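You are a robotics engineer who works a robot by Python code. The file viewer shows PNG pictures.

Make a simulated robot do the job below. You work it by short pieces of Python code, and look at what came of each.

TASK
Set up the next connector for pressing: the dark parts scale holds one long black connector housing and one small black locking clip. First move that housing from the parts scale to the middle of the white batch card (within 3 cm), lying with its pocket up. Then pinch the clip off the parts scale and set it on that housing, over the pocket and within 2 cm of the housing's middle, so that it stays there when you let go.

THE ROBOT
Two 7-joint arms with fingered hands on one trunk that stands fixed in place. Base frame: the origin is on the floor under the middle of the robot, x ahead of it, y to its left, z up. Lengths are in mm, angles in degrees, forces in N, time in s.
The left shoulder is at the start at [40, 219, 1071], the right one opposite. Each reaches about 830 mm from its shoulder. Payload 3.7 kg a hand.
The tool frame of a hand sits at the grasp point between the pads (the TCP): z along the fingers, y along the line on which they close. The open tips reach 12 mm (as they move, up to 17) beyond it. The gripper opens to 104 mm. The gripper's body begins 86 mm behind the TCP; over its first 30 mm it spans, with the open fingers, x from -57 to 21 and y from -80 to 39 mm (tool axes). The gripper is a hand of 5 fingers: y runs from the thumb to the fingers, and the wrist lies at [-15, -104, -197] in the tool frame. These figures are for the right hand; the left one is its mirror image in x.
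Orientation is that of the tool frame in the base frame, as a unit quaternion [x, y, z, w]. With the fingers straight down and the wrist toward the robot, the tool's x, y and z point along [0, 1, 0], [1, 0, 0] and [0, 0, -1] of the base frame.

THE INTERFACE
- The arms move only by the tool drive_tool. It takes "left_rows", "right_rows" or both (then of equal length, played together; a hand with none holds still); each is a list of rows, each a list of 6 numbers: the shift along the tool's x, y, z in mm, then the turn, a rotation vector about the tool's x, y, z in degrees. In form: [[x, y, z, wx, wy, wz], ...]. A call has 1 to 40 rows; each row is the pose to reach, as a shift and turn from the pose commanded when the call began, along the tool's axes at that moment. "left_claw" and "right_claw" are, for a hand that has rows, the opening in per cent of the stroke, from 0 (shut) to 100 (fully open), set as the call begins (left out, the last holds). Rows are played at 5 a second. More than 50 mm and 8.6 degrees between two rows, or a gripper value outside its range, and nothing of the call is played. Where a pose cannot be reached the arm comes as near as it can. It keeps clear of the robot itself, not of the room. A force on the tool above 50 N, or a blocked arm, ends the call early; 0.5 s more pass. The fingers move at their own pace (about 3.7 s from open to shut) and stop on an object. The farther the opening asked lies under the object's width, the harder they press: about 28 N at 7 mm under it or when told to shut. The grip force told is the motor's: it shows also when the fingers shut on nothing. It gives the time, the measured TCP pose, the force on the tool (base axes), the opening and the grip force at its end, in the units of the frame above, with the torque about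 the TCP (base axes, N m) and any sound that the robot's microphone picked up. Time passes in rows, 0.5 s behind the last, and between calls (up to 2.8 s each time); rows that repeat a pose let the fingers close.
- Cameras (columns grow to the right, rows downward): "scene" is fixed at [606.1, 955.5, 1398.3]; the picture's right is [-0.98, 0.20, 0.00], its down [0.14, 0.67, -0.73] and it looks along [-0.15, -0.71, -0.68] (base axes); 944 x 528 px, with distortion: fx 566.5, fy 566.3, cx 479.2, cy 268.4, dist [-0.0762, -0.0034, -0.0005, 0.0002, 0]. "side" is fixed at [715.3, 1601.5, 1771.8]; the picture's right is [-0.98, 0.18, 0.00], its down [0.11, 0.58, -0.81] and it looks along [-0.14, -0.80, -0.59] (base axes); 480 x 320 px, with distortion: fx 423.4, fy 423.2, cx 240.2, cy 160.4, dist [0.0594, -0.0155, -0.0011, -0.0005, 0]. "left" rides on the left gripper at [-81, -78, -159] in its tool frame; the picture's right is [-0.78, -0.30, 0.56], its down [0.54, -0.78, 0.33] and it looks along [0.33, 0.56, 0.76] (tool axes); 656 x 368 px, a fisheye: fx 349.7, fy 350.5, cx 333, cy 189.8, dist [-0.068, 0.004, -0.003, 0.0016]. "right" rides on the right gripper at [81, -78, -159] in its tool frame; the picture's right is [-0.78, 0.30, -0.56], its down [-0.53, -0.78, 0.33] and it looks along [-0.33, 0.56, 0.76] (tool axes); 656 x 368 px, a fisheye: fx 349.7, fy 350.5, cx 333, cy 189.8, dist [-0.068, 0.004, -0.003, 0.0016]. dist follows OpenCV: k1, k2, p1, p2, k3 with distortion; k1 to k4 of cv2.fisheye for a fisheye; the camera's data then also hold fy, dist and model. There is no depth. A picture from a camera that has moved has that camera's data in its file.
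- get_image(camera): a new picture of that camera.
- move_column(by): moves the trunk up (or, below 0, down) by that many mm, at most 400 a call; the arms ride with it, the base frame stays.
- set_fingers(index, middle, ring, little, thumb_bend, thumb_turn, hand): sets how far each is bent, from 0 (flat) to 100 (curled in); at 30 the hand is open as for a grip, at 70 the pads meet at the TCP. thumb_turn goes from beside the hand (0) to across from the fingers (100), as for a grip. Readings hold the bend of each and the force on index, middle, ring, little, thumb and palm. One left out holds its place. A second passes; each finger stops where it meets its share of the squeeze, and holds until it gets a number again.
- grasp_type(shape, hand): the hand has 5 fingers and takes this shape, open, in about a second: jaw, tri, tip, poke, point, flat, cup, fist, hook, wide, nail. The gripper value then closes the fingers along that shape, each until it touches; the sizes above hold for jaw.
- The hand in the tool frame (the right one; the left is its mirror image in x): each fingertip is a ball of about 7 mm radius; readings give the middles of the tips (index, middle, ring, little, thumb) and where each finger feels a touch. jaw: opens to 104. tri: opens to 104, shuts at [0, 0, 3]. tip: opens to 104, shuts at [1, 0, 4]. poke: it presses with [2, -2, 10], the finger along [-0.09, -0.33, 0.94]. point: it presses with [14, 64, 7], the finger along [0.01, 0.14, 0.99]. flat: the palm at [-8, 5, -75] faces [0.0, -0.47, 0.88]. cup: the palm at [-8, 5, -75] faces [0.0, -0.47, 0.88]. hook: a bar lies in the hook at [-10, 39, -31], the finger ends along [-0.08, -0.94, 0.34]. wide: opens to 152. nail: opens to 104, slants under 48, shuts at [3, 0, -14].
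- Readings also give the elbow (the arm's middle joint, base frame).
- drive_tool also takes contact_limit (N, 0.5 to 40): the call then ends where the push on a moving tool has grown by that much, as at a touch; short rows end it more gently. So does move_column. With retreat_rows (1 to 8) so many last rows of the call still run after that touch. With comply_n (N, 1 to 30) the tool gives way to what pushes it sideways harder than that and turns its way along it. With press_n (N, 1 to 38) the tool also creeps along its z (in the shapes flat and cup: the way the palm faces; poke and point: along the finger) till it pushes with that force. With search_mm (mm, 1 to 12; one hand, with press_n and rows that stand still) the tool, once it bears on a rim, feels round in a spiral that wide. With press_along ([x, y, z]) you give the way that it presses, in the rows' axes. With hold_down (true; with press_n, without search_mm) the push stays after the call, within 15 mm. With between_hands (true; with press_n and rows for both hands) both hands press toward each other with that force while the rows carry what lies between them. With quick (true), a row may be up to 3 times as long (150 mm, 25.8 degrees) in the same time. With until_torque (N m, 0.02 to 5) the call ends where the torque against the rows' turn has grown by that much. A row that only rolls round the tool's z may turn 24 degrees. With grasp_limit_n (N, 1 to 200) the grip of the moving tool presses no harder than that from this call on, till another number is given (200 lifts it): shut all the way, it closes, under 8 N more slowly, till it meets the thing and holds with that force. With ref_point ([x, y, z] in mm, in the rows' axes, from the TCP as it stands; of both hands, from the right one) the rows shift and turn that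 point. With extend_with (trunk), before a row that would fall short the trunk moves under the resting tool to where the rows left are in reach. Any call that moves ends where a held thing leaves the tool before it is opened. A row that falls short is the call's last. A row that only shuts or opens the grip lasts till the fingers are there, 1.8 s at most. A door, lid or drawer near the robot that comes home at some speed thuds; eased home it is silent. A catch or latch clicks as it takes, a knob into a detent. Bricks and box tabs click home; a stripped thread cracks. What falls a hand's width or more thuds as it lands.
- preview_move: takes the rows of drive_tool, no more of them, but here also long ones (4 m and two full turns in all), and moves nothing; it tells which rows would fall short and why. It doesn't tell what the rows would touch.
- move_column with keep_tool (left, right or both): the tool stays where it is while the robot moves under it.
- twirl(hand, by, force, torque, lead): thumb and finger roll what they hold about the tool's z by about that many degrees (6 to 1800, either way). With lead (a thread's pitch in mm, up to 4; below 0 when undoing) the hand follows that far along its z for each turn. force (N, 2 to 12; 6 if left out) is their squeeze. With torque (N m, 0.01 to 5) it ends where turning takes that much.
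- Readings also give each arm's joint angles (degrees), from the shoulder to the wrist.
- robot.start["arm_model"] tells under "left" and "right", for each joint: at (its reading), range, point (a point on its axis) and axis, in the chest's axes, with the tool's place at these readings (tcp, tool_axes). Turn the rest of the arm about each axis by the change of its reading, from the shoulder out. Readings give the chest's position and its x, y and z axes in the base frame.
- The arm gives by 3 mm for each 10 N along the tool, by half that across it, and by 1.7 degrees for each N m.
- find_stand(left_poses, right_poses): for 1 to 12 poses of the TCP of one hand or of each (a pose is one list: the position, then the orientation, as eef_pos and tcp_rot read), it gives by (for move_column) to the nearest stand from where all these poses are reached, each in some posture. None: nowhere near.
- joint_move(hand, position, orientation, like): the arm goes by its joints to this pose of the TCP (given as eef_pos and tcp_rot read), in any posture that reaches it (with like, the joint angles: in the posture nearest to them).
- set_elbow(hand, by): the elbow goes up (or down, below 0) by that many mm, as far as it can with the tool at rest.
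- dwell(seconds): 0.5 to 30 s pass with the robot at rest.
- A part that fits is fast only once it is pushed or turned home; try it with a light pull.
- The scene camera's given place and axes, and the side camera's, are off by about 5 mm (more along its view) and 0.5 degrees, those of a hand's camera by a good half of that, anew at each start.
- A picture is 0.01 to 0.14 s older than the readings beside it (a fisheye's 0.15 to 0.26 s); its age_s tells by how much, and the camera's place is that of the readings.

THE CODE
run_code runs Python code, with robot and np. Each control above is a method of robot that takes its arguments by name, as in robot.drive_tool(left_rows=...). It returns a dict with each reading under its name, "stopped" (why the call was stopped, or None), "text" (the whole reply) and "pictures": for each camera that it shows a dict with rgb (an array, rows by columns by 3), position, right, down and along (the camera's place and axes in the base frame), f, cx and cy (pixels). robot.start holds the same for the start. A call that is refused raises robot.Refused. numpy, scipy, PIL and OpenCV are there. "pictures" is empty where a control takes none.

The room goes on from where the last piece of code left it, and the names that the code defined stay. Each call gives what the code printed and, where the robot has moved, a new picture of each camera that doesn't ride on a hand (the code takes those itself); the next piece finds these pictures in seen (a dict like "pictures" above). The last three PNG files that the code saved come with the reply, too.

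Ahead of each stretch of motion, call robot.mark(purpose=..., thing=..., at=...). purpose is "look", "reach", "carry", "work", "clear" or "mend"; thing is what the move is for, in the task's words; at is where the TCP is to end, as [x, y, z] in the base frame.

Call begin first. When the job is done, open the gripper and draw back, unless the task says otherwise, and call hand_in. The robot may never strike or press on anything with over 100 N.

Request:
begin()

```text
The code runs in /workdir/runs/start0.
time: 0.0
left_eef_pos: [326.2, 368.4, 1032.4]
left_tcp_rot: [0.707, 0.707, 0.0, 0.0]
left_force: [-0.3, -0.3, 1.0]
left_wrist_torque: [0.0, -0.04, 0.02]
left_grip_width: 103.5
left_grasp_force: 0.0
left_shape: jaw
left_bend: [30.0, 30.0, 30.0, 30.0, 30.0, 97.0]
left_finger forces: [0.1, 0.0, 0.0, 0.1, 0.0, 0.0]
left_fingertips: [[-6.4, 57.9, 2.6], [10.8, 58.9, 3.6], [27.9, 60.4, 0.1], [42.1, 56.5, -19.5], [-0.1, -59.4, 2.2]]
left_joint angles: [45.2, 113.5, -18.2, 130.6, 102.6, -68.3, 32.7]
left_elbow: [-32.6, 511.6, 1170.0]
right_eef_pos: [418.9, 78.5, 994.2]
right_tcp_rot: [0.707, 0.707, -0.001, 0.0]
right_force: [0.1, -0.9, -0.7]
right_wrist_torque: [-0.01, 0.0, 0.01]
right_grip_width: 103.8
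right_grasp_force: 0.1
right_shape: jaw
right_bend: [30.0, 30.0, 30.0, 30.0, 30.0, 97.0]
right_finger forces: [0.1, 0.0, 0.0, 0.0, 0.0, 0.0]
right_fingertips: [[5.3, 57.9, 3.3], [-10.5, 58.9, 4.0], [-28.3, 59.1, 0.3], [-43.3, 56.6, -18.4], [0.1, -58.8, 2.0]]
right_joint angles: [111.5, 5.8, -87.4, 103.2, -104.8, 94.4, -83.5]
right_elbow: [336.2, -227.6, 1188.5]
trunk travel left (down, up): [-308.0, 164.0]
chest position: [0.7, 1.7, 1069.5]
chest axes: [[1.0, -0.0002, -0.0005], [0.0002, 1.0, -0.0021], [0.0005, 0.0021, 1.0]]
at 0 s; pictures: scene, side
```

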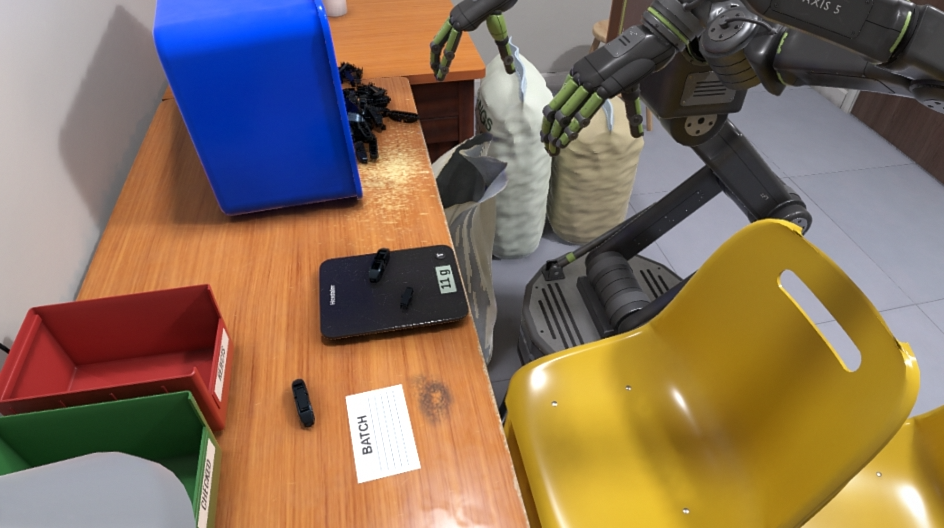

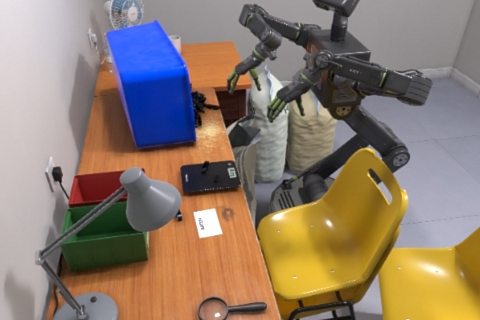

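```python
import cv2, json
from PIL import Image
print(robot.start.keys())
for k,v in robot.start['pictures'].items():
    print(k, {a:(b if a!='rgb' else b.shape) for a,b in v.items()})
print(robot.start['arm_model'])
P0 = robot.start['pictures']
im=P0['scene']['rgb']
Image.fromarray(im[220:360,300:490]).resize((1330,980),Image.BICUBIC).save('a.png')
l=robot.get_image(camera='left'); r=robot.get_image(camera='right')
print(l.keys())
print({a:(b if a!='rgb' else b.shape) for a,b in l['pictures']['left'].items()})
Image.fromarray(l['pictures']['left']['rgb']).resize((1312,736),Image.BICUBIC).save('l.png')
Image.fromarray(r['pictures']['right']['rgb']).resize((1312,736),Image.BICUBIC).save('r.png')
```

```text
dict_keys(['stopped', 'text', 'time', 'left_eef_pos', 'left_tcp_rot', 'left_force', 'left_wrist_torque', 'left_grip_width', 'left_grasp_force', 'left_shape', 'left_bend', 'left_finger forces', 'left_fingertips', 'left_joint angles', 'left_elbow', 'right_eef_pos', 'right_tcp_rot', 'right_force', 'right_wrist_torque', 'right_grip_width', 'right_grasp_force', 'right_shape', 'right_bend', 'right_finger forces', 'right_fingertips', 'right_joint angles', 'right_elbow', 'trunk travel left (down, up)', 'chest position', 'chest axes', 'pictures', 'arm_model'])
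scene {'position': array([ 606.1,  955.5, 1398.3]), 'right': array([-0.9791,  0.2034,  0.    ]), 'down': array([ 0.1392,  0.6703, -0.7289]), 'along': array([-0.1482, -0.7137, -0.6846]), 'f': 566.5, 'cx': 479.2, 'cy': 268.4, 'fy': 566.3, 'dist': array([-0.0762, -0.0034, -0.0005,  0.0002,  0.    ]), 'model': 'radial', 'age_s': 0.096, 'rgb': (528, 944, 3)}
right {'position': array([ 340.3,  159.9, 1154.1]), 'right': array([ 0.2949, -0.7766,  0.5568]), 'down': array([-0.7781, -0.5334, -0.3319]), 'along': array([ 0.5547, -0.3353, -0.7615]), 'f': 349.7, 'cx': 333.0, 'cy': 189.8, 'fy': 350.5, 'dist': array([-0.068 ,  0.004 , -0.003 ,  0.0016]), 'model': 'fisheye', 'age_s': 0.198, 'rgb': (368, 656, 3)}
left {'position': array([ 249. ,  288.7, 1190.7]), 'right': array([-0.2934, -0.7796, -0.5533]), 'down': array([-0.7784,  0.5309, -0.3352]), 'along': array([ 0.5551,  0.3323, -0.7626]), 'f': 349.7, 'cx': 333.0, 'cy': 189.8, 'fy': 350.5, 'dist': array([-0.068 ,  0.004 , -0.003 ,  0.0016]), 'model': 'fisheye', 'age_s': 0.207, 'rgb': (368, 656, 3)}
side {'position': array([ 715.3, 1601.5, 1771.8]), 'right': array([-0.9839,  0.1786,  0.    ]), 'down': array([ 0.1051,  0.5791, -0.8085]), 'along': array([-0.1444, -0.7955, -0.5885]), 'f': 423.4, 'cx': 240.2, 'cy': 160.4, 'fy': 423.2, 'dist': array([ 0.0594, -0.0155, -0.0011, -0.0005,  0.    ]), 'model': 'radial', 'age_s': 0.077, 'rgb': (320, 480, 3)}
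{'left': {'at': [45.2, 113.54, -18.22, 130.59, 102.59, -68.29, 32.74], 'range': [[-66.0, 170.0], [-23.0, 147.0], [-147.0, 147.0], [2.0, 144.0], [-164.0, 164.0], [-115.0, 115.0], [-172.0, 172.0]], 'point': [[39.5, 148.4, 0.9], [39.5, 216.9, 1.1], [12.5, 304.1, 28.0], [-33.0, 510.0, 100.4], [53.4, 478.5, 127.2], [222.1, 378.5, 162.0], [255.2, 378.7, 118.1]], 'axis': [[0.0, -1.0, -0.0021], [0.7043, -0.0015, 0.7099], [0.2835, -0.9162, -0.2832], [0.3979, 0.3811, -0.8345], [-0.8471, 0.5019, -0.1747], [-0.4306, -0.8408, -0.3281], [-0.6028, -0.0027, 0.7979]], 'slides': [False, False, False, False, False, False, False], 'tcp': [326.8, 364.1, -35.2], 'tool_axes': [[-0.0012, 1.0, 0.0024], [1.0, 0.0012, 0.0013], [0.0012, 0.0024, -1.0]]}, 'right': {'at': [111.49, 5.78, -87.42, 103.17, -104.78, 94.36, -83.46], 'range': [[-66.0, 170.0], [-23.0, 147.0], [-147.0, 147.0], [2.0, 144.0], [-164.0, 164.0], [-115.0, 115.0], [-172.0, 172.0]], 'point': [[39.5, -152.9, 0.3], [39.5, -221.4, 0.1], [127.6, -231.0, 34.9], [334.6, -233.7, 117.5], [340.3, -138.3, 124.5], [313.2, 58.9, 123.6], [346.3, 59.0, 79.7]], 'axis': [[0.0, -1.0, -0.0021], [0.3668, 0.0019, -0.9303], [0.9256, -0.1015, 0.3647], [-0.3707, -0.0467, 0.9276], [-0.1358, 0.9907, -0.0044], [-0.7938, -0.1114, -0.5979], [0.6015, 0.0021, -0.7989]], 'slides': [False, False, False, False, False, False, False], 'tcp': [417.6, 74.5, -73.6], 'tool_axes': [[0.0007, 1.0, 0.0032], [1.0, -0.0007, -0.0005], [-0.0005, 0.0032, -1.0]]}}
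dict_keys(['stopped', 'text', 'taken', 'pictures'])
{'position': array([ 249. ,  288.7, 1190.7]), 'right': array([-0.2934, -0.7796, -0.5533]), 'down': array([-0.7784,  0.5309, -0.3352]), 'along': array([ 0.5551,  0.3323, -0.7626]), 'f': 349.7, 'cx': 333.0, 'cy': 189.8, 'fy': 350.5, 'dist': array([-0.068 ,  0.004 , -0.003 ,  0.0016]), 'model': 'fisheye', 'age_s': 0.207, 'rgb': (368, 656, 3)}
at 0 s; pictures: a.png, l.png, r.png
```

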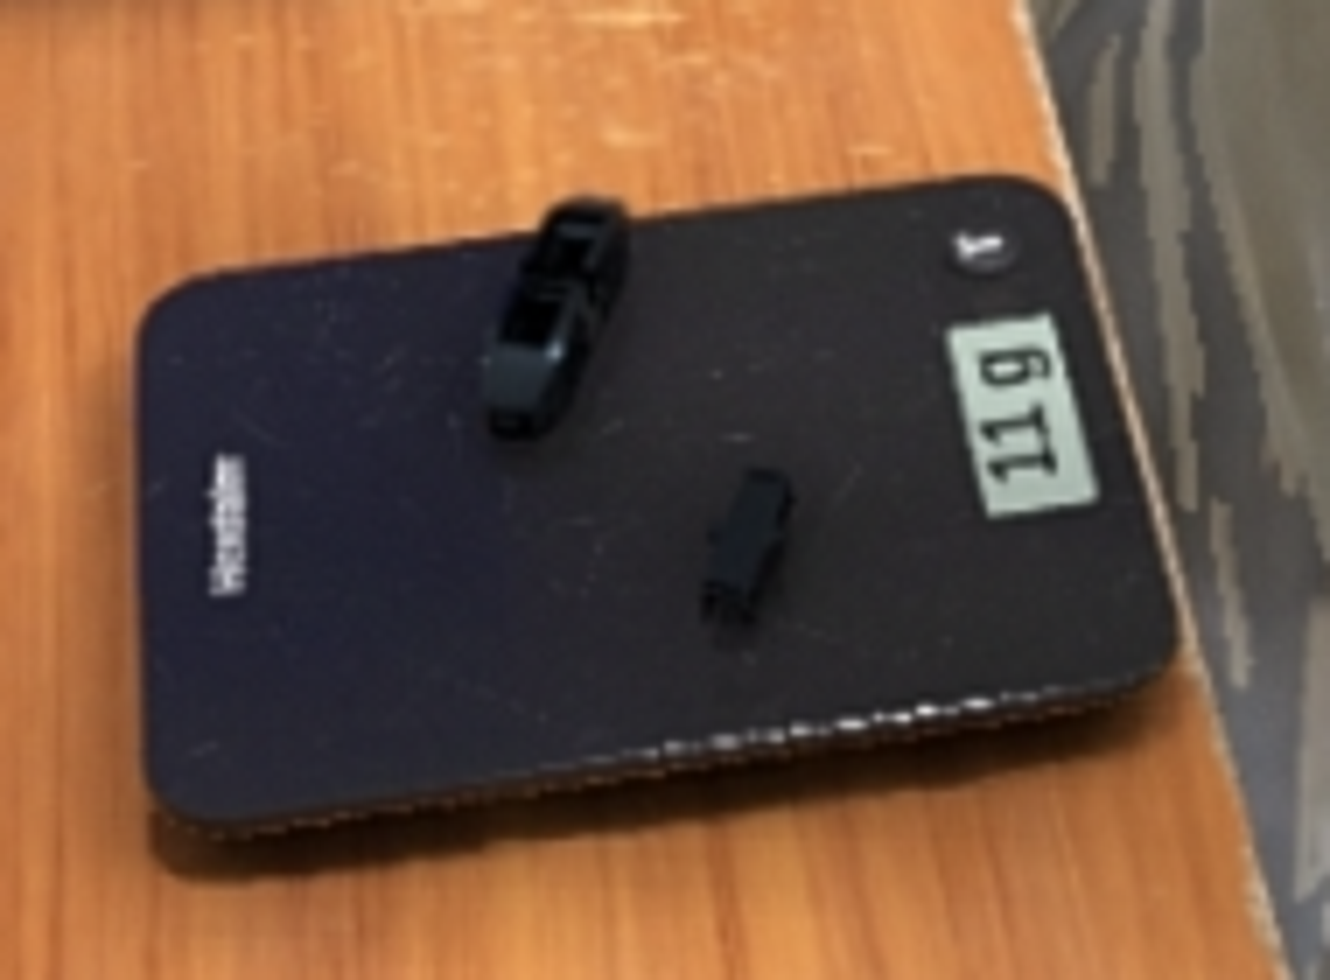

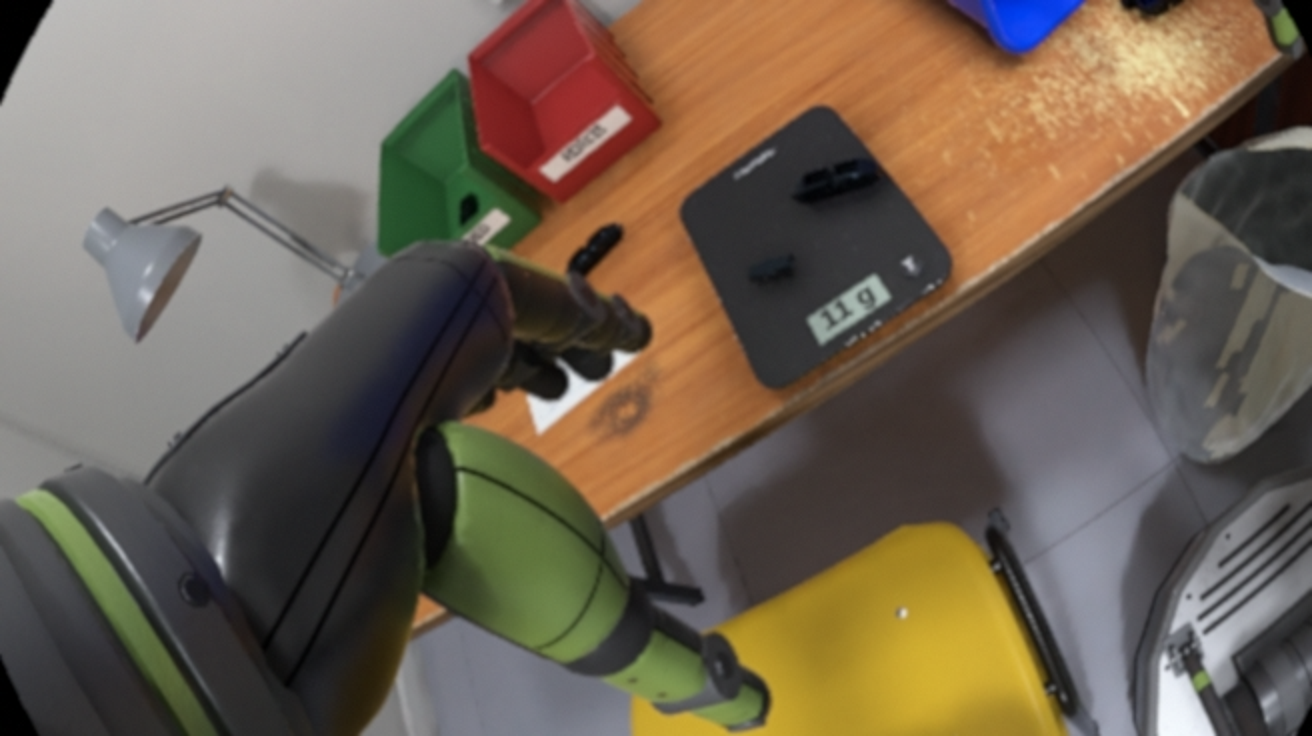

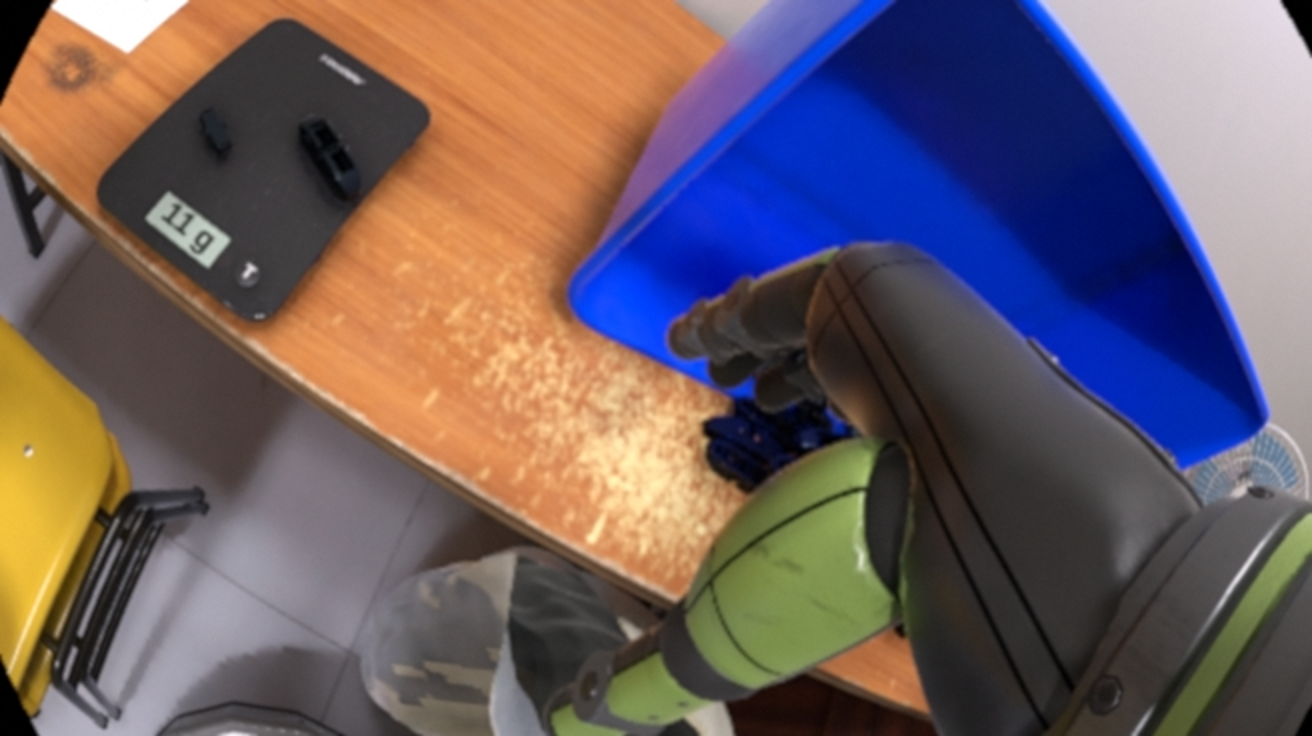

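```python
from scipy.spatial.transform import Rotation as Rot
from scipy.optimize import least_squares
def grab(cam,n=6):
    ims=[]
    for i in range(n):
        p=robot.get_image(camera=cam)['pictures'][cam]
        ims.append(p['rgb'].astype(float))
    p=dict(p); p['avg']=np.mean(ims,0); p['sd']=np.std(ims,0).mean()
    return p
def K(p): return np.array([[p['f'],0,p['cx']],[0,p['fy'],p['cy']],[0,0,1.]])
def Rc(p): return np.array([p['right'],p['down'],p['along']])
def ray(p,uv):
    uv=np.array(uv,float).reshape(-1,1,2)
    if p['model']=='fisheye': n=cv2.fisheye.undistortPoints(uv,K(p),np.array(p['dist']))
    else: n=cv2.undistortPoints(uv,K(p),np.array(p['dist']))
    n=n.reshape(-1,2); d=np.c_[n,np.ones(len(n))]@Rc(p)
    return d/np.linalg.norm(d,axis=1,keepdims=True)
def proj(p,X):
    X=np.array(X,float).reshape(-1,3); c=(X-p['position'])@Rc(p).T
    if p['model']=='fisheye':
        r=np.hypot(c[:,0],c[:,1]); th=np.arctan2(r,c[:,2]); k=p['dist']
        td=th*(1+k[0]*th**2+k[1]*th**4+k[2]*th**6+k[3]*th**8)
        x=c[:,0]/np.maximum(r,1e-9)*td; y=c[:,1]/np.maximum(r,1e-9)*td
    else:
        a=c[:,0]/c[:,2]; b=c[:,1]/c[:,2]; r2=a*a+b*b; k1,k2,p1,p2,k3=p['dist']
        g=1+k1*r2+k2*r2**2+k3*r2**3
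        x=a*g+2*p1*a*b+p2*(r2+2*a*a); y=b*g+p1*(r2+2*b*b)+2*p2*a*b
    return np.c_[p['f']*x+p['cx'],p['fy']*y+p['cy']]
def onz(p,uv,z):
    d=ray(p,uv); t=(z-p['position'][2])/d[:,2]
    return p['position']+d*t[:,None]
def tri(obs):
    A=np.zeros((3,3)); b=np.zeros(3)
    for p,uv in obs:
        d=ray(p,uv)[0]; M=np.eye(3)-np.outer(d,d); A+=M; b+=M@p['position']
    X=np.linalg.solve(A,b)
    return X,[np.round(proj(p,X)[0]-uv,1) for p,uv in obs]
def crop(p,x0,y0,x1,y1,s,name,gamma=1.0,gain=1.0,pts=None,step=10):
    a=p['avg'] if 'avg' in p else p['rgb'].astype(float)
    a=np.clip(gain*(a[y0:y1,x0:x1]/255.)**gamma,0,1)*255
    b=np.clip(cv2.resize(a,None,fx=s,fy=s,interpolation=cv2.INTER_CUBIC),0,255).astype(np.uint8).copy()
    for x in range((x0//step+1)*step,x1,step):
        X=int((x-x0+.5)*s); cv2.line(b,(X,0),(X,8),(255,255,0),1); cv2.putText(b,str(x),(X-12,20),0,0.4,(255,255,0),1)
    for y in range((y0//step+1)*step,y1,step):
        Y=int((y-y0+.5)*s); cv2.line(b,(0,Y),(8,Y),(255,255,0),1); cv2.putText(b,str(y),(10,Y+4),0,0.4,(255,255,0),1)
    if pts is not None:
        for q in pts:
            cv2.circle(b,(int((q[0]-x0+.5)*s),int((q[1]-y0+.5)*s)),2,(255,0,0),-1)
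    if name: Image.fromarray(b).save(name)
    return b
S0=grab('scene',10); L0=grab('left',10); R0=grab('right',10); D0=grab('side',6)
print(S0['sd'],L0['sd'],R0['sd'])
crop(S0,300,230,480,350,7,'a.png',0.6)
crop(L0,330,40,490,200,6,'l.png',0.6)
crop(R0,40,0,225,170,6,'r.png',0.6)
```

```text
0.718151664111875 4.666040118954558 2.2854453271054607
at 0 s; pictures: a.png, l.png, r.png
```

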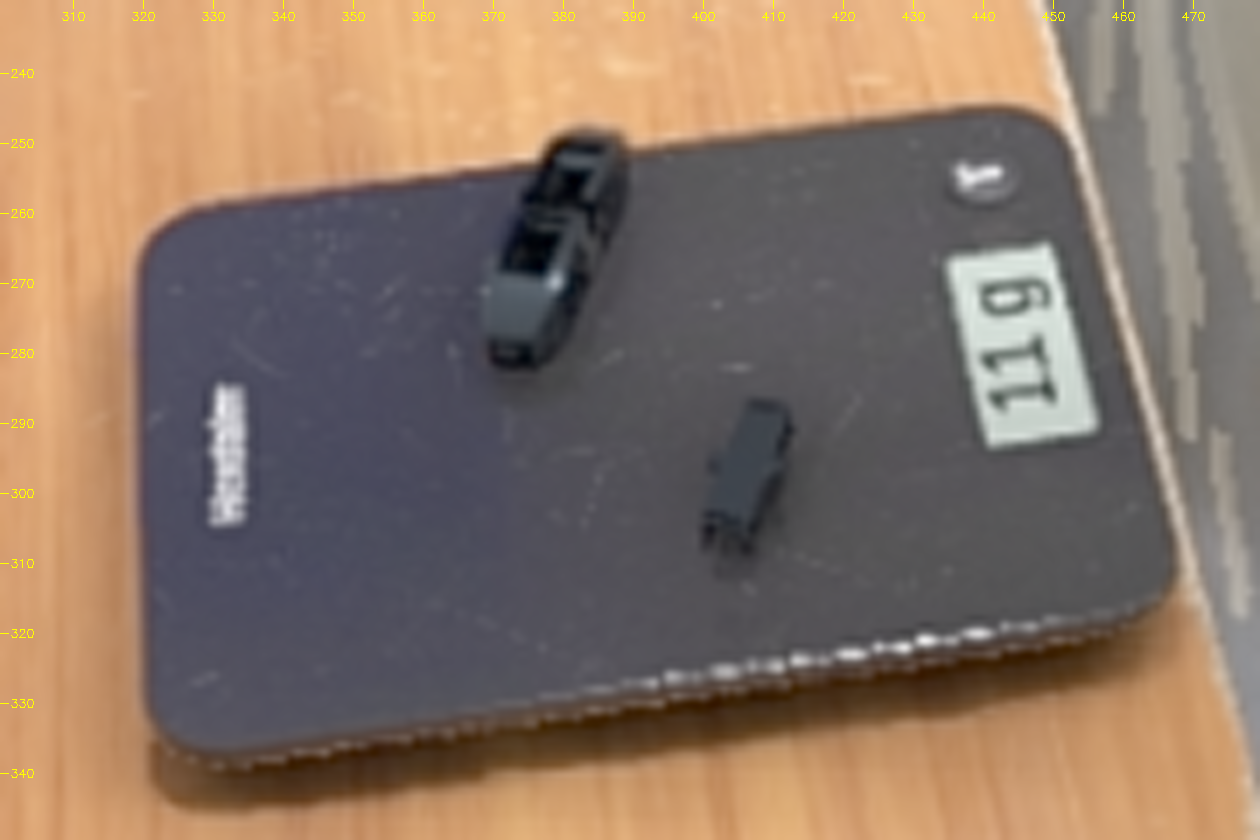

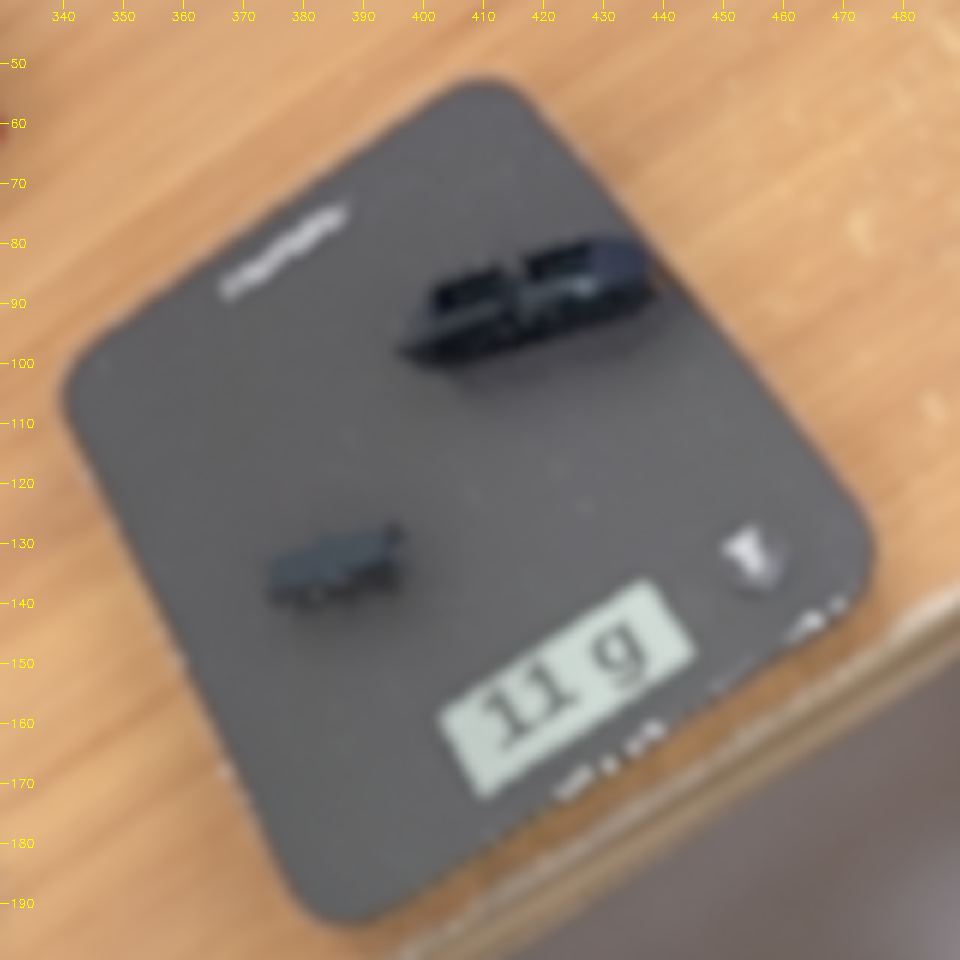

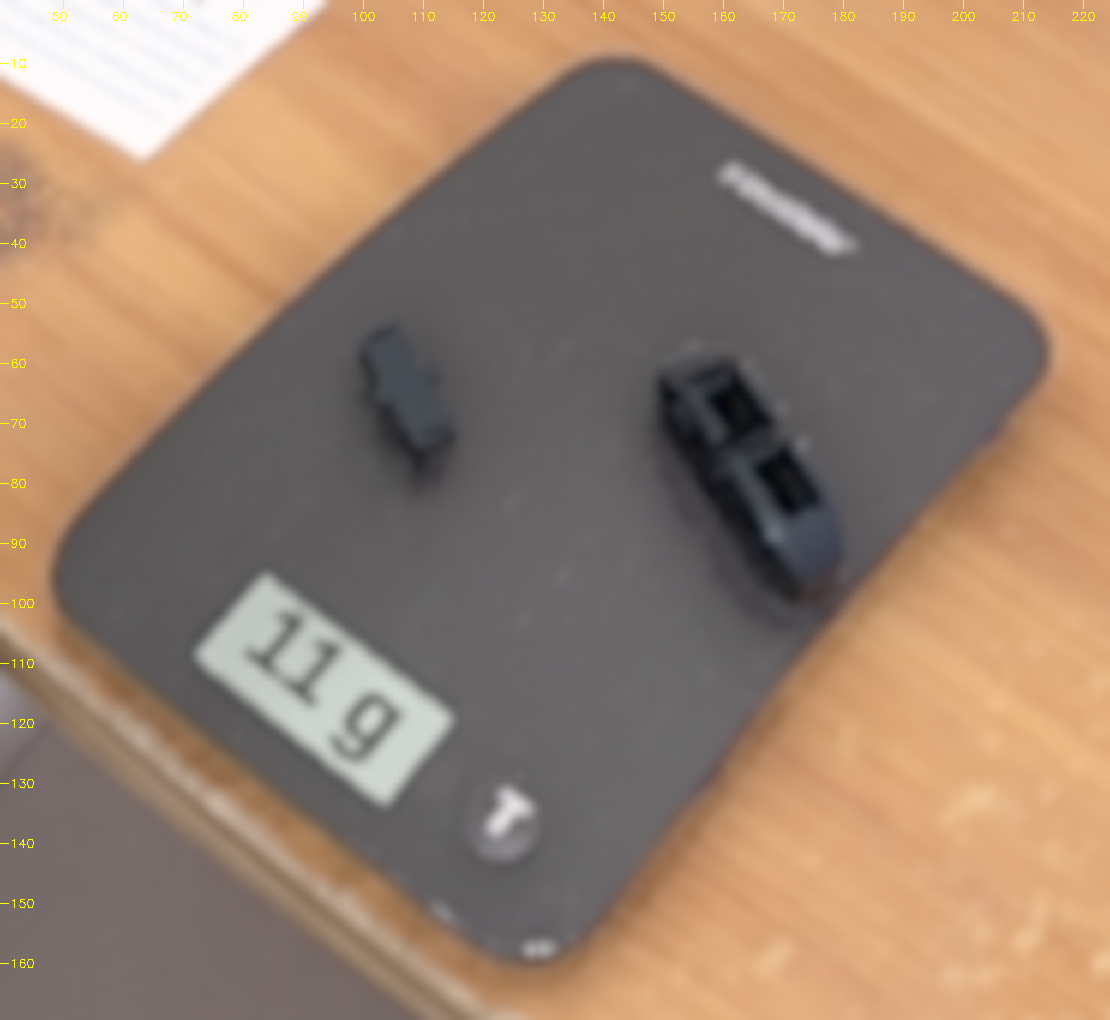

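```python
def u(x0,y0,s): return lambda X,Y: np.array([x0+X/s-.5,y0+Y/s-.5])
s_=u(300,230,7); l_=u(330,40,6); r_=u(40,0,6)
F={'lcd_TL':(s_(987,449),l_(437,715),r_(266,571)),
'lcd_TR':(s_(945,259),l_(648,577),r_(456,718)),
'lcd_BR':(s_(1052,241),l_(697,654),r_(387,809)),
'lcd_BL':(s_(1101,432),l_(482,801),r_(193,656)),
'logoL':(s_(228,526),l_(222,292),r_(722,170)),
'logoR':(s_(231,384),l_(347,209),r_(851,250)),
'clip':(s_(750,462),l_(335,561),r_(405,390)),
'rib':(s_(548,213),l_(517,283),r_(760,443)),
'pockA':(s_(531,250),l_(470,290),r_(735,403)),
'pockB':(s_(565,186),l_(560,265),r_(788,483)),
}
for k,(a,b,c) in F.items():
    X,e=tri([(S0,a),(L0,b),(R0,c)]); print(k,X.round(1),e, tri([(L0,b),(R0,c)])[0].round(1))
crop(S0,270,360,460,500,6,'a.png',0.7)
crop(L0,250,100,350,230,7,'l.png',0.7)
crop(D0,160,150,260,250,9,'r.png',0.7)
```

```text
lcd_TL [531.3 352.2 771.8] [array([6.5, 1.9]), array([-0.7, -0.4]), array([ 6.2, -3.9])] [515.3 347.7 790. ]
lcd_TR [531.1 290.3 771.4] [array([6.4, 2.3]), array([-0.9, -0.7]), array([ 6.5, -3.9])] [514.8 288.8 789.6]
lcd_BR [505.5 289.8 771.9] [array([6.6, 2.2]), array([-0.6, -1.1]), array([ 6.4, -4.4])] [491.7 288.9 787.7]
lcd_BL [505.2 352.1 771.6] [array([6.9, 2. ]), array([-0.7, -1.2]), array([ 5.9, -3.8])] [491.8 348.8 786.8]
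logoL [696.1 345.2 771.3] [array([6.7, 3.7]), array([-0.9, -0.3]), array([ 6.2, -3.1])] [670.2 340.6 790.4]
logoR [695.7 300.5 770.9] [array([5.8, 3.6]), array([-1.2, -0.8]), array([ 5.4, -2.3])] [673.3 298.8 786.9]
clip [582.8 354.9 779.8] [array([6.8, 2.7]), array([-1.1, -0.6]), array([ 6.4, -3.3])] [563.6 350.1 798.1]
rib [620.3 274.5 785.9] [array([6. , 3.4]), array([-1.2, -1. ]), array([ 6.2, -2.9])] [600.6 273.9 802. ]
pockA [625.4 286.2 786.8] [array([5.8, 3. ]), array([-1. , -0.3]), array([ 6.4, -3.2])] [603.9 284.5 805.1]
pockB [616.7 262.9 784.5] [array([5.3, 2.8]), array([-1.1, -0.2]), array([ 6.2, -2.9])] [595.7 262.3 803.4]
at 0 s; pictures: a.png, l.png, r.png
```

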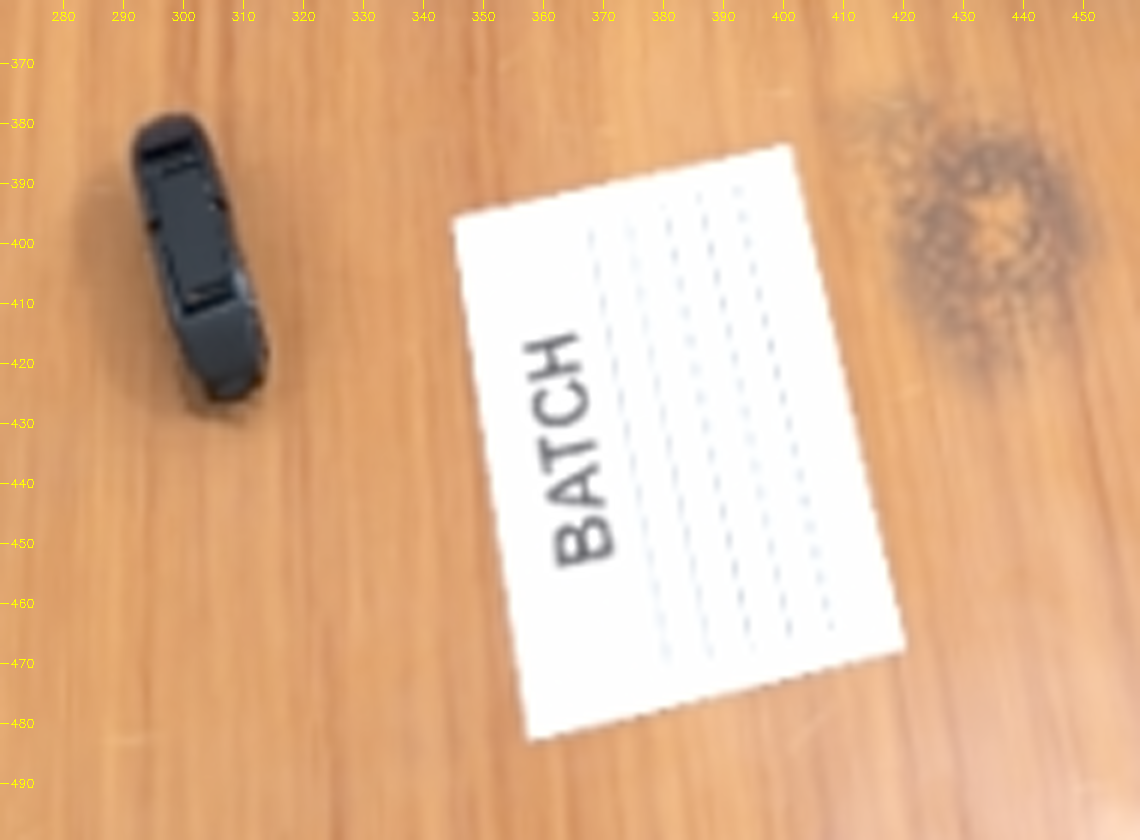

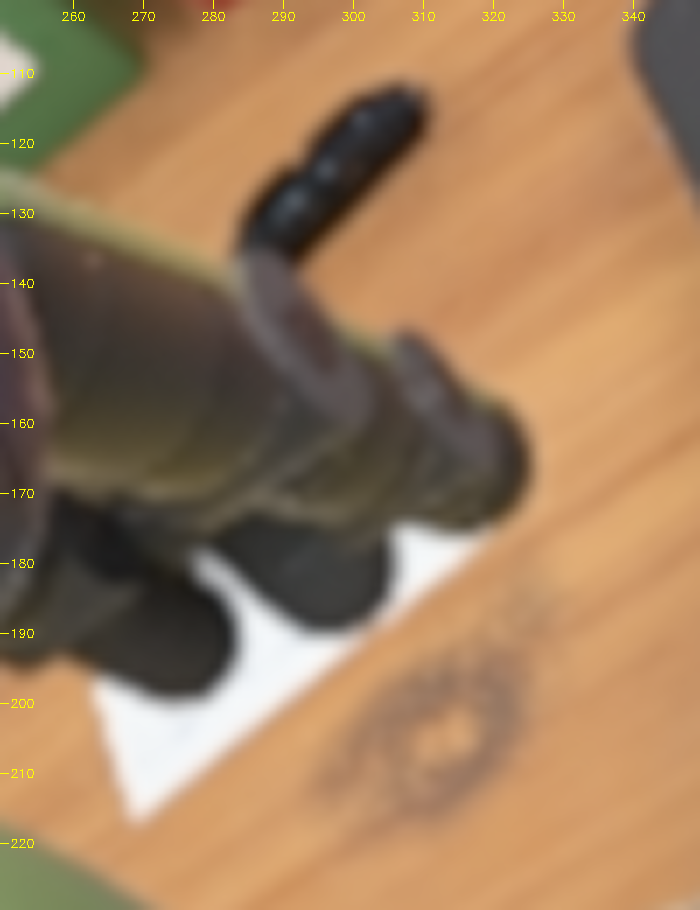

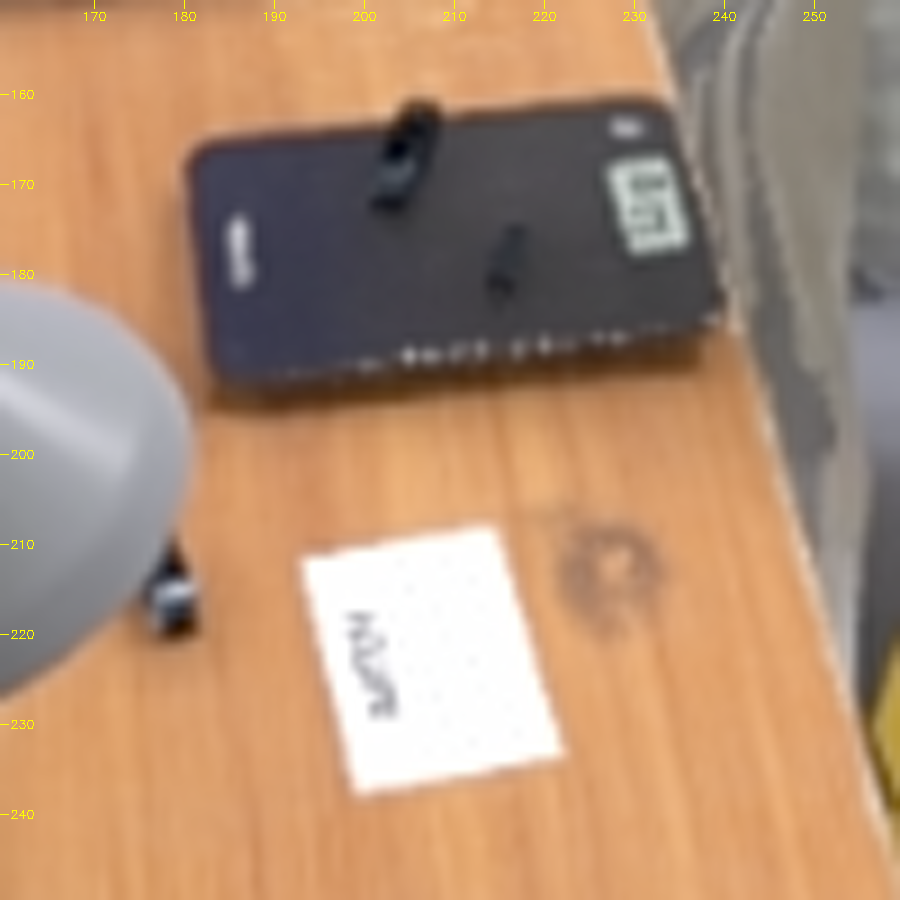

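```python
st=robot.start
def pose(r,h='left'): return np.array(r[h+'_eef_pos'],float),Rot.from_quat(r[h+'_tcp_rot']).as_matrix()
def tips(r,h='left'):
    p,R=pose(r,h); return p+np.array(r[h+'_fingertips'])@R.T
tl=tips(st); tr=tips(st,'right')
crop(S0,415,20,665,170,5,'a.png',0.6,pts=proj(S0,np.r_[tl,tr]))
crop(L0,220,120,420,368,4,'l.png',0.6,pts=proj(L0,tl))
crop(R0,240,120,440,368,4,'r.png',0.6,pts=proj(R0,tr))
print(proj(L0,tl),proj(R0,tr),proj(S0,np.r_[tl,tr]))
print(st['left_tcp_rot'],st['left_eef_pos'])
```

```text
[[320.80486441 170.39770903]
 [301.19596464 184.27292585]
 [278.57159208 194.43771835]
 [244.40707834 200.81310203]
 [375.83544832 353.75491759]] [[346.05695062 172.0885036 ]
 [363.99245296 184.46696582]
 [386.85887938 196.52249007]
 [420.81431939 202.34334818]
 [291.50182913 350.62459136]] [[556.06336526 141.08406008]
 [559.42127631 148.92312753]
 [562.83637548 153.8470021 ]
 [571.41194213 145.41376886]
 [644.52056563 134.37240705]
 [448.26186786  82.07554047]
 [446.13256283  78.46158597]
 [444.23438552  71.91922888]
 [443.85040531  57.51646331]
 [516.52370433  73.77326461]]
[0.707, 0.707, 0.0, 0.0] [326.2, 368.4, 1032.4]
at 0 s; pictures: a.png, l.png, r.png
```

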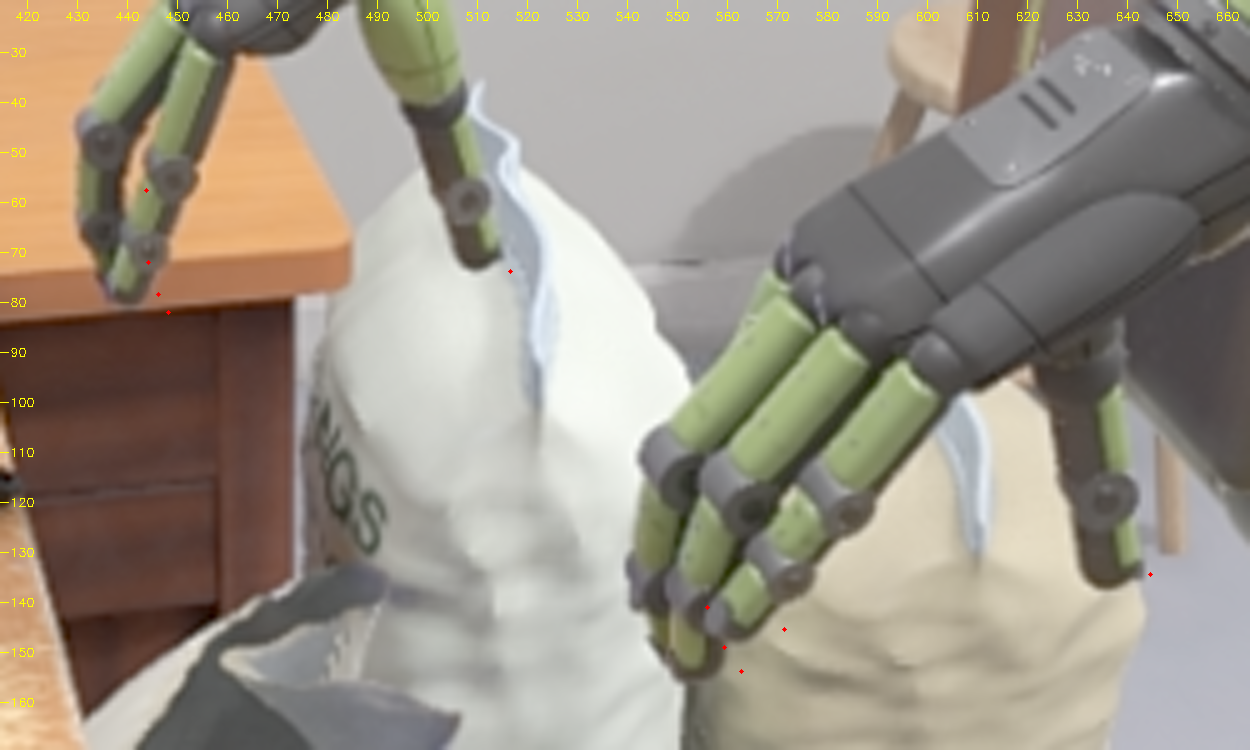

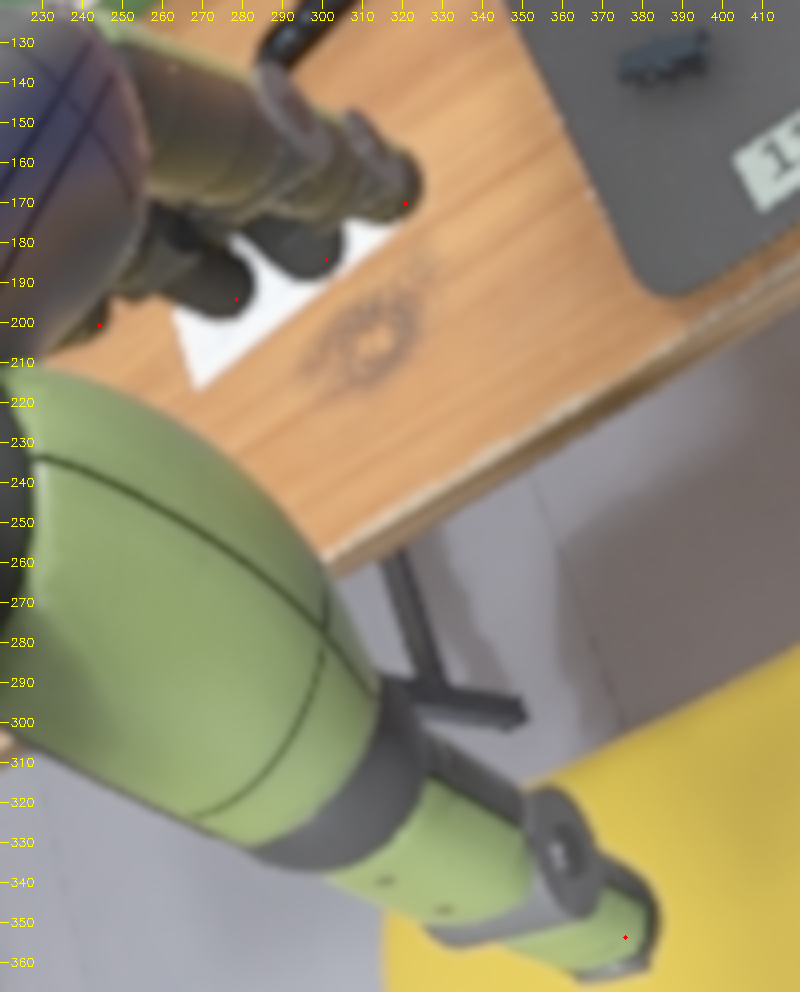

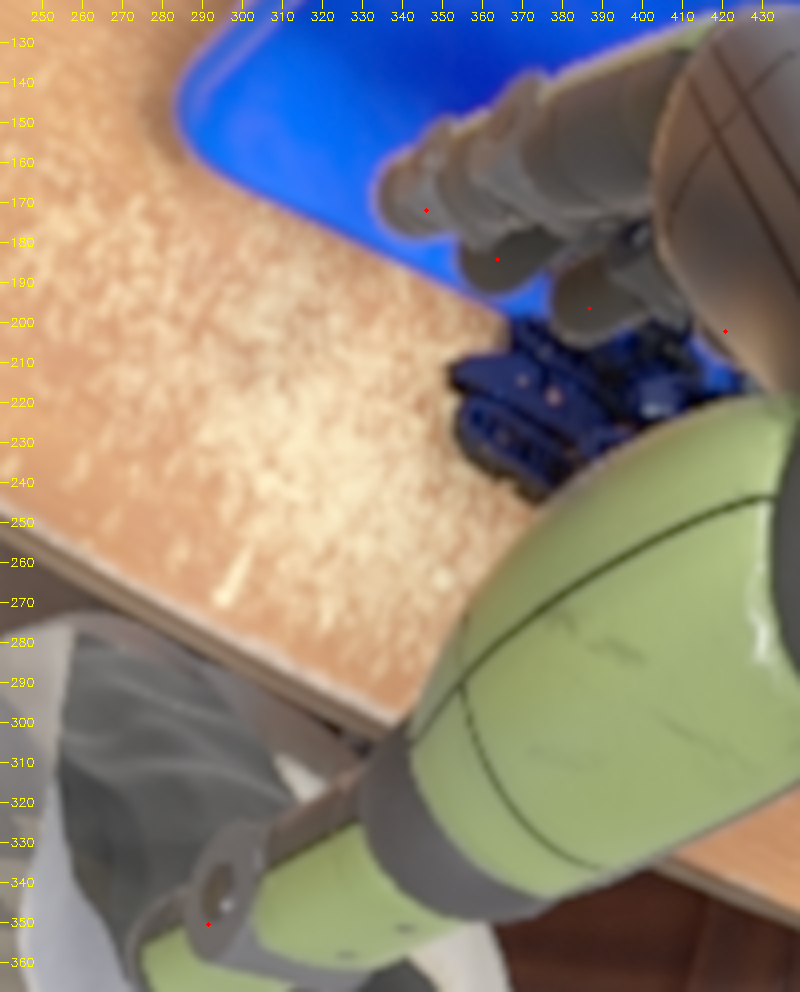

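```python
s2=u(270,360,6); l2=u(250,100,7); d2=u(160,150,9)
for p,c in ((S0,'scene'),(L0,'left'),(R0,'right'),(D0,'side')): p['cam']=c
OBS={k:[(S0,a),(L0,b),(R0,c)] for k,(a,b,c) in F.items()}
OBS['lcd_TL'].append((D0,d2(630,256)));OBS['lcd_TR'].append((D0,d2(606,162)));OBS['lcd_BR'].append((D0,d2(667,157)));OBS['lcd_BL'].append((D0,d2(692,248)))
OBS['c1']=[(S0,s2(792,143)),(R0,r_(146,163)),(D0,d2(496,525))]
OBS['c2']=[(S0,s2(907,649)),(L0,l2(134,828)),(D0,d2(567,756))]
OBS['c3']=[(S0,s2(528,742)),(D0,d2(355,796))]
OBS['c4']=[(S0,s2(452,217)),(D0,d2(300,558))]
OBS['knot']=[(S0,s2(996,225)),(L0,l2(445,738)),(D0,d2(612,572))]
KN=[(L0,tl[0],(315.5,166)),(L0,tl[1],(296,180)),(L0,tl[2],(274,189.7)),(L0,tl[4],(371,350)),
(R0,tr[0],(342,169)),(R0,tr[1],(363.5,183.5)),(R0,tr[2],(386.5,196)),(R0,tr[4],(284,355)),
(S0,tl[4],(636.5,131)),(S0,tl[2],(553.3,150.5)),(S0,tl[3],(561.5,142)),(S0,tr[4],(509.7,68.7)),(S0,tr[0],(440,76))]
CAMS=['scene','side','left','right']
def corr(p,c):
    q=dict(p); R=Rc(p); U,_,Vt=np.linalg.svd(R); R=U@Vt
    q['position']=p['position']+c[:3]@R
    R2=Rot.from_rotvec(np.radians(c[3:6])).as_matrix().T@R
    q['right'],q['down'],q['along']=R2
    return q
PL={'scale':['lcd_TL','lcd_TR','lcd_BR','lcd_BL','logoL','logoR'],'table':['c1','c2','c3','c4','knot']}
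def BA(OBS,KN,PL,zfix={},show=True):
    keys=list(OBS); X0=np.array([tri(OBS[k])[0] for k in keys])
    def res(x):
        C=dict(zip(CAMS,x[:24].reshape(4,6))); X=dict(zip(keys,x[24:].reshape(-1,3))); r=[]
        for c in CAMS:
            sg=[5,5,8,.5,.5,.5] if c in('scene','side') else [3,3,4,.35,.35,.35]
            r+=list(C[c]/sg)
        for k in keys:
            w=1.2 if k in('clip','rib','pockA','pockB','knot','logoL','logoR') else .5
            for p,uv in OBS[k]: r+=list((proj(corr(p,C[p['cam']]),X[k])[0]-uv)/w)
        for p,Xk,uv in KN: r+=list((proj(corr(p,C[p['cam']]),Xk)[0]-uv)/(1.2 if p['cam']=='scene' else 2))
        for n,ks in PL.items():
            z=np.array([X[k][2] for k in ks]); r+=list((z-z.mean())/.3)
            if n in zfix: r.append((z.mean()-zfix[n])/1.)
        return np.array(r)
    s=least_squares(res,np.r_[np.zeros(24),X0.ravel()])
    C=dict(zip(CAMS,s.x[:24].reshape(4,6))); X=dict(zip(keys,s.x[24:].reshape(-1,3)))
    sd=np.sqrt(np.diag(np.linalg.inv(s.jac.T@s.jac)))[24:].reshape(-1,3)
    if show:
        print('cost',2*s.cost,len(s.fun)-len(s.x))
        for c in C: print(c,C[c].round(2))
        for k,d in zip(keys,sd): print(k,X[k].round(1),d.round(1))
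    return C,X
C,X=BA(OBS,KN,PL)
cc=lambda p: corr(p,C[p['cam']])
def ortho(p,c,half,z,s=8,gamma=.6,gain=1.,name=None,yaw=0):
    n=int(2*half*s); g=(np.arange(n)+.5)/s-half
    U,V=np.meshgrid(g,g); a=np.radians(yaw)
    f=np.array([np.cos(a),np.sin(a)]); lft=np.array([-np.sin(a),np.cos(a)])
    XY=np.array(c[:2])+(-V.reshape(-1,1))*f+(-U.reshape(-1,1))*lft
    uv=proj(cc(p),np.c_[XY,np.full(n*n,z)]).reshape(n,n,2).astype(np.float32)
    b=cv2.remap(p['avg'].astype(np.float32),uv[...,0],uv[...,1],cv2.INTER_CUBIC)
    b=(np.clip(gain*(np.clip(b,0,255)/255)**gamma,0,1)*255).astype(np.uint8).copy()
    for t in range(-int(half//10)*10,int(half)+1,10):
        for t2 in range(-int(half//10)*10,int(half)+1,10):
            cv2.circle(b,(int((t+half)*s),int((t2+half)*s)),2 if (t or t2) else 3,(255,255,0) if (t or t2) else (255,0,0),-1)
    if name: Image.fromarray(b).save(name)
    return b
```

```text
cost 23.37912539813114 86
scene [ 7.08 -1.34  5.21 -0.45  0.5  -0.39]
side [ 0.12  1.16 -1.87 -0.1   0.1  -0.16]
left [ 2.43  2.24  1.5  -0.18  0.13  0.05]
right [ 2.13  0.66  6.6  -0.02  0.02  0.08]
lcd_TL [526.6 351.7 766.6] [1.3 1.3 1.8]
lcd_TR [526.2 289.7 766.6] [1.3 1.3 1.8]
lcd_BR [500.8 289.4 766.7] [1.2 1.3 1.8]
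lcd_BL [500.6 351.7 766.6] [1.3 1.3 1.8]
logoL [690.  343.8 766.6] [2.3 2.  1.8]
logoR [689.2 299.4 766.6] [2.3 1.9 1.8]
clip [577.7 354.  775.2] [1.9 1.8 2.5]
rib [614.3 273.6 781.9] [2.1 1.8 2.6]
pockA [619.4 285.2 782.6] [2.1 1.8 2.6]
pockB [610.7 262.2 780.5] [2.1 1.7 2.6]
c1 [603.2 492.  748.6] [1.7 1.8 2.2]
c2 [594.1 620.3 748.7] [1.8 2.  2.2]
c3 [671.2 625.6 748.7] [2.2 2.1 2.2]
c4 [680.4 497.6 748.7] [2.1 2.1 2.2]
knot [561.2 523.2 748.7] [2.  2.2 2.2]
at 0 s; pictures: none, as the robot has not moved
```

```python
Image.fromarray(np.hstack([ortho(p,(614.5,273.6),45,783,s=6,gamma=.5,yaw=-20) for p in (S0,L0,R0)])).save('a.png')
Image.fromarray(np.hstack([ortho(p,(577.7,354),30,775,s=9,gamma=.6,gain=1.8,yaw=-20) for p in (S0,L0,R0)])).save('l.png')
# obstacles
print('bin near-bottom corner',onz(cc(S0),[(362,199),(228,215)],749))
print('bin corner tri',tri([(cc(S0),(360,196)),(cc(R0),(286,148)),(cc(L0),(508,26))]))
print('sample',onz(cc(S0),[(302,398)],765))
print('red bin',tri([(cc(S0),(208,284)),(cc(D0),(123,171))]))
print('lamp',tri([(cc(L0),(74,138)),(cc(D0),(152,203))]))
print('chair top',tri([(cc(S0),(790,222)),(cc(D0),(368,148))]),tri([(cc(S0),(912,350)),(cc(D0),(407,193))]))
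```

```text
bin near-bottom corner [[631.71291754  60.0806295  749.        ]
 [880.10102301  59.6212009  749.        ]]
bin corner tri (array([633.18188008,  73.88500732, 765.2377432 ]), [array([0.5, 0.4]), array([-0.2,  3.1]), array([-2.5, -1.9])])
sample [[733.88953385 502.29240358 765.        ]]
red bin (array([932.85862477, 153.42880471, 686.70618052]), [array([-5.5, -6.4]), array([2.2, 2.9])])
lamp (array([ 785.68312592,  829.32231584, 1101.50228266]), [array([0.2, 1.1]), array([-0.7, -0.7])])
chair top (array([ 34.57146818, 443.09206902, 905.71729172]), [array([-0. ,  0.1]), array([ 0., -0.])]) (array([ -4.6404505 , 666.82123433, 877.55392394]), [array([-0.7,  1. ]), array([ 0.2, -0.4])])
at 0 s; pictures: a.png, l.png
```

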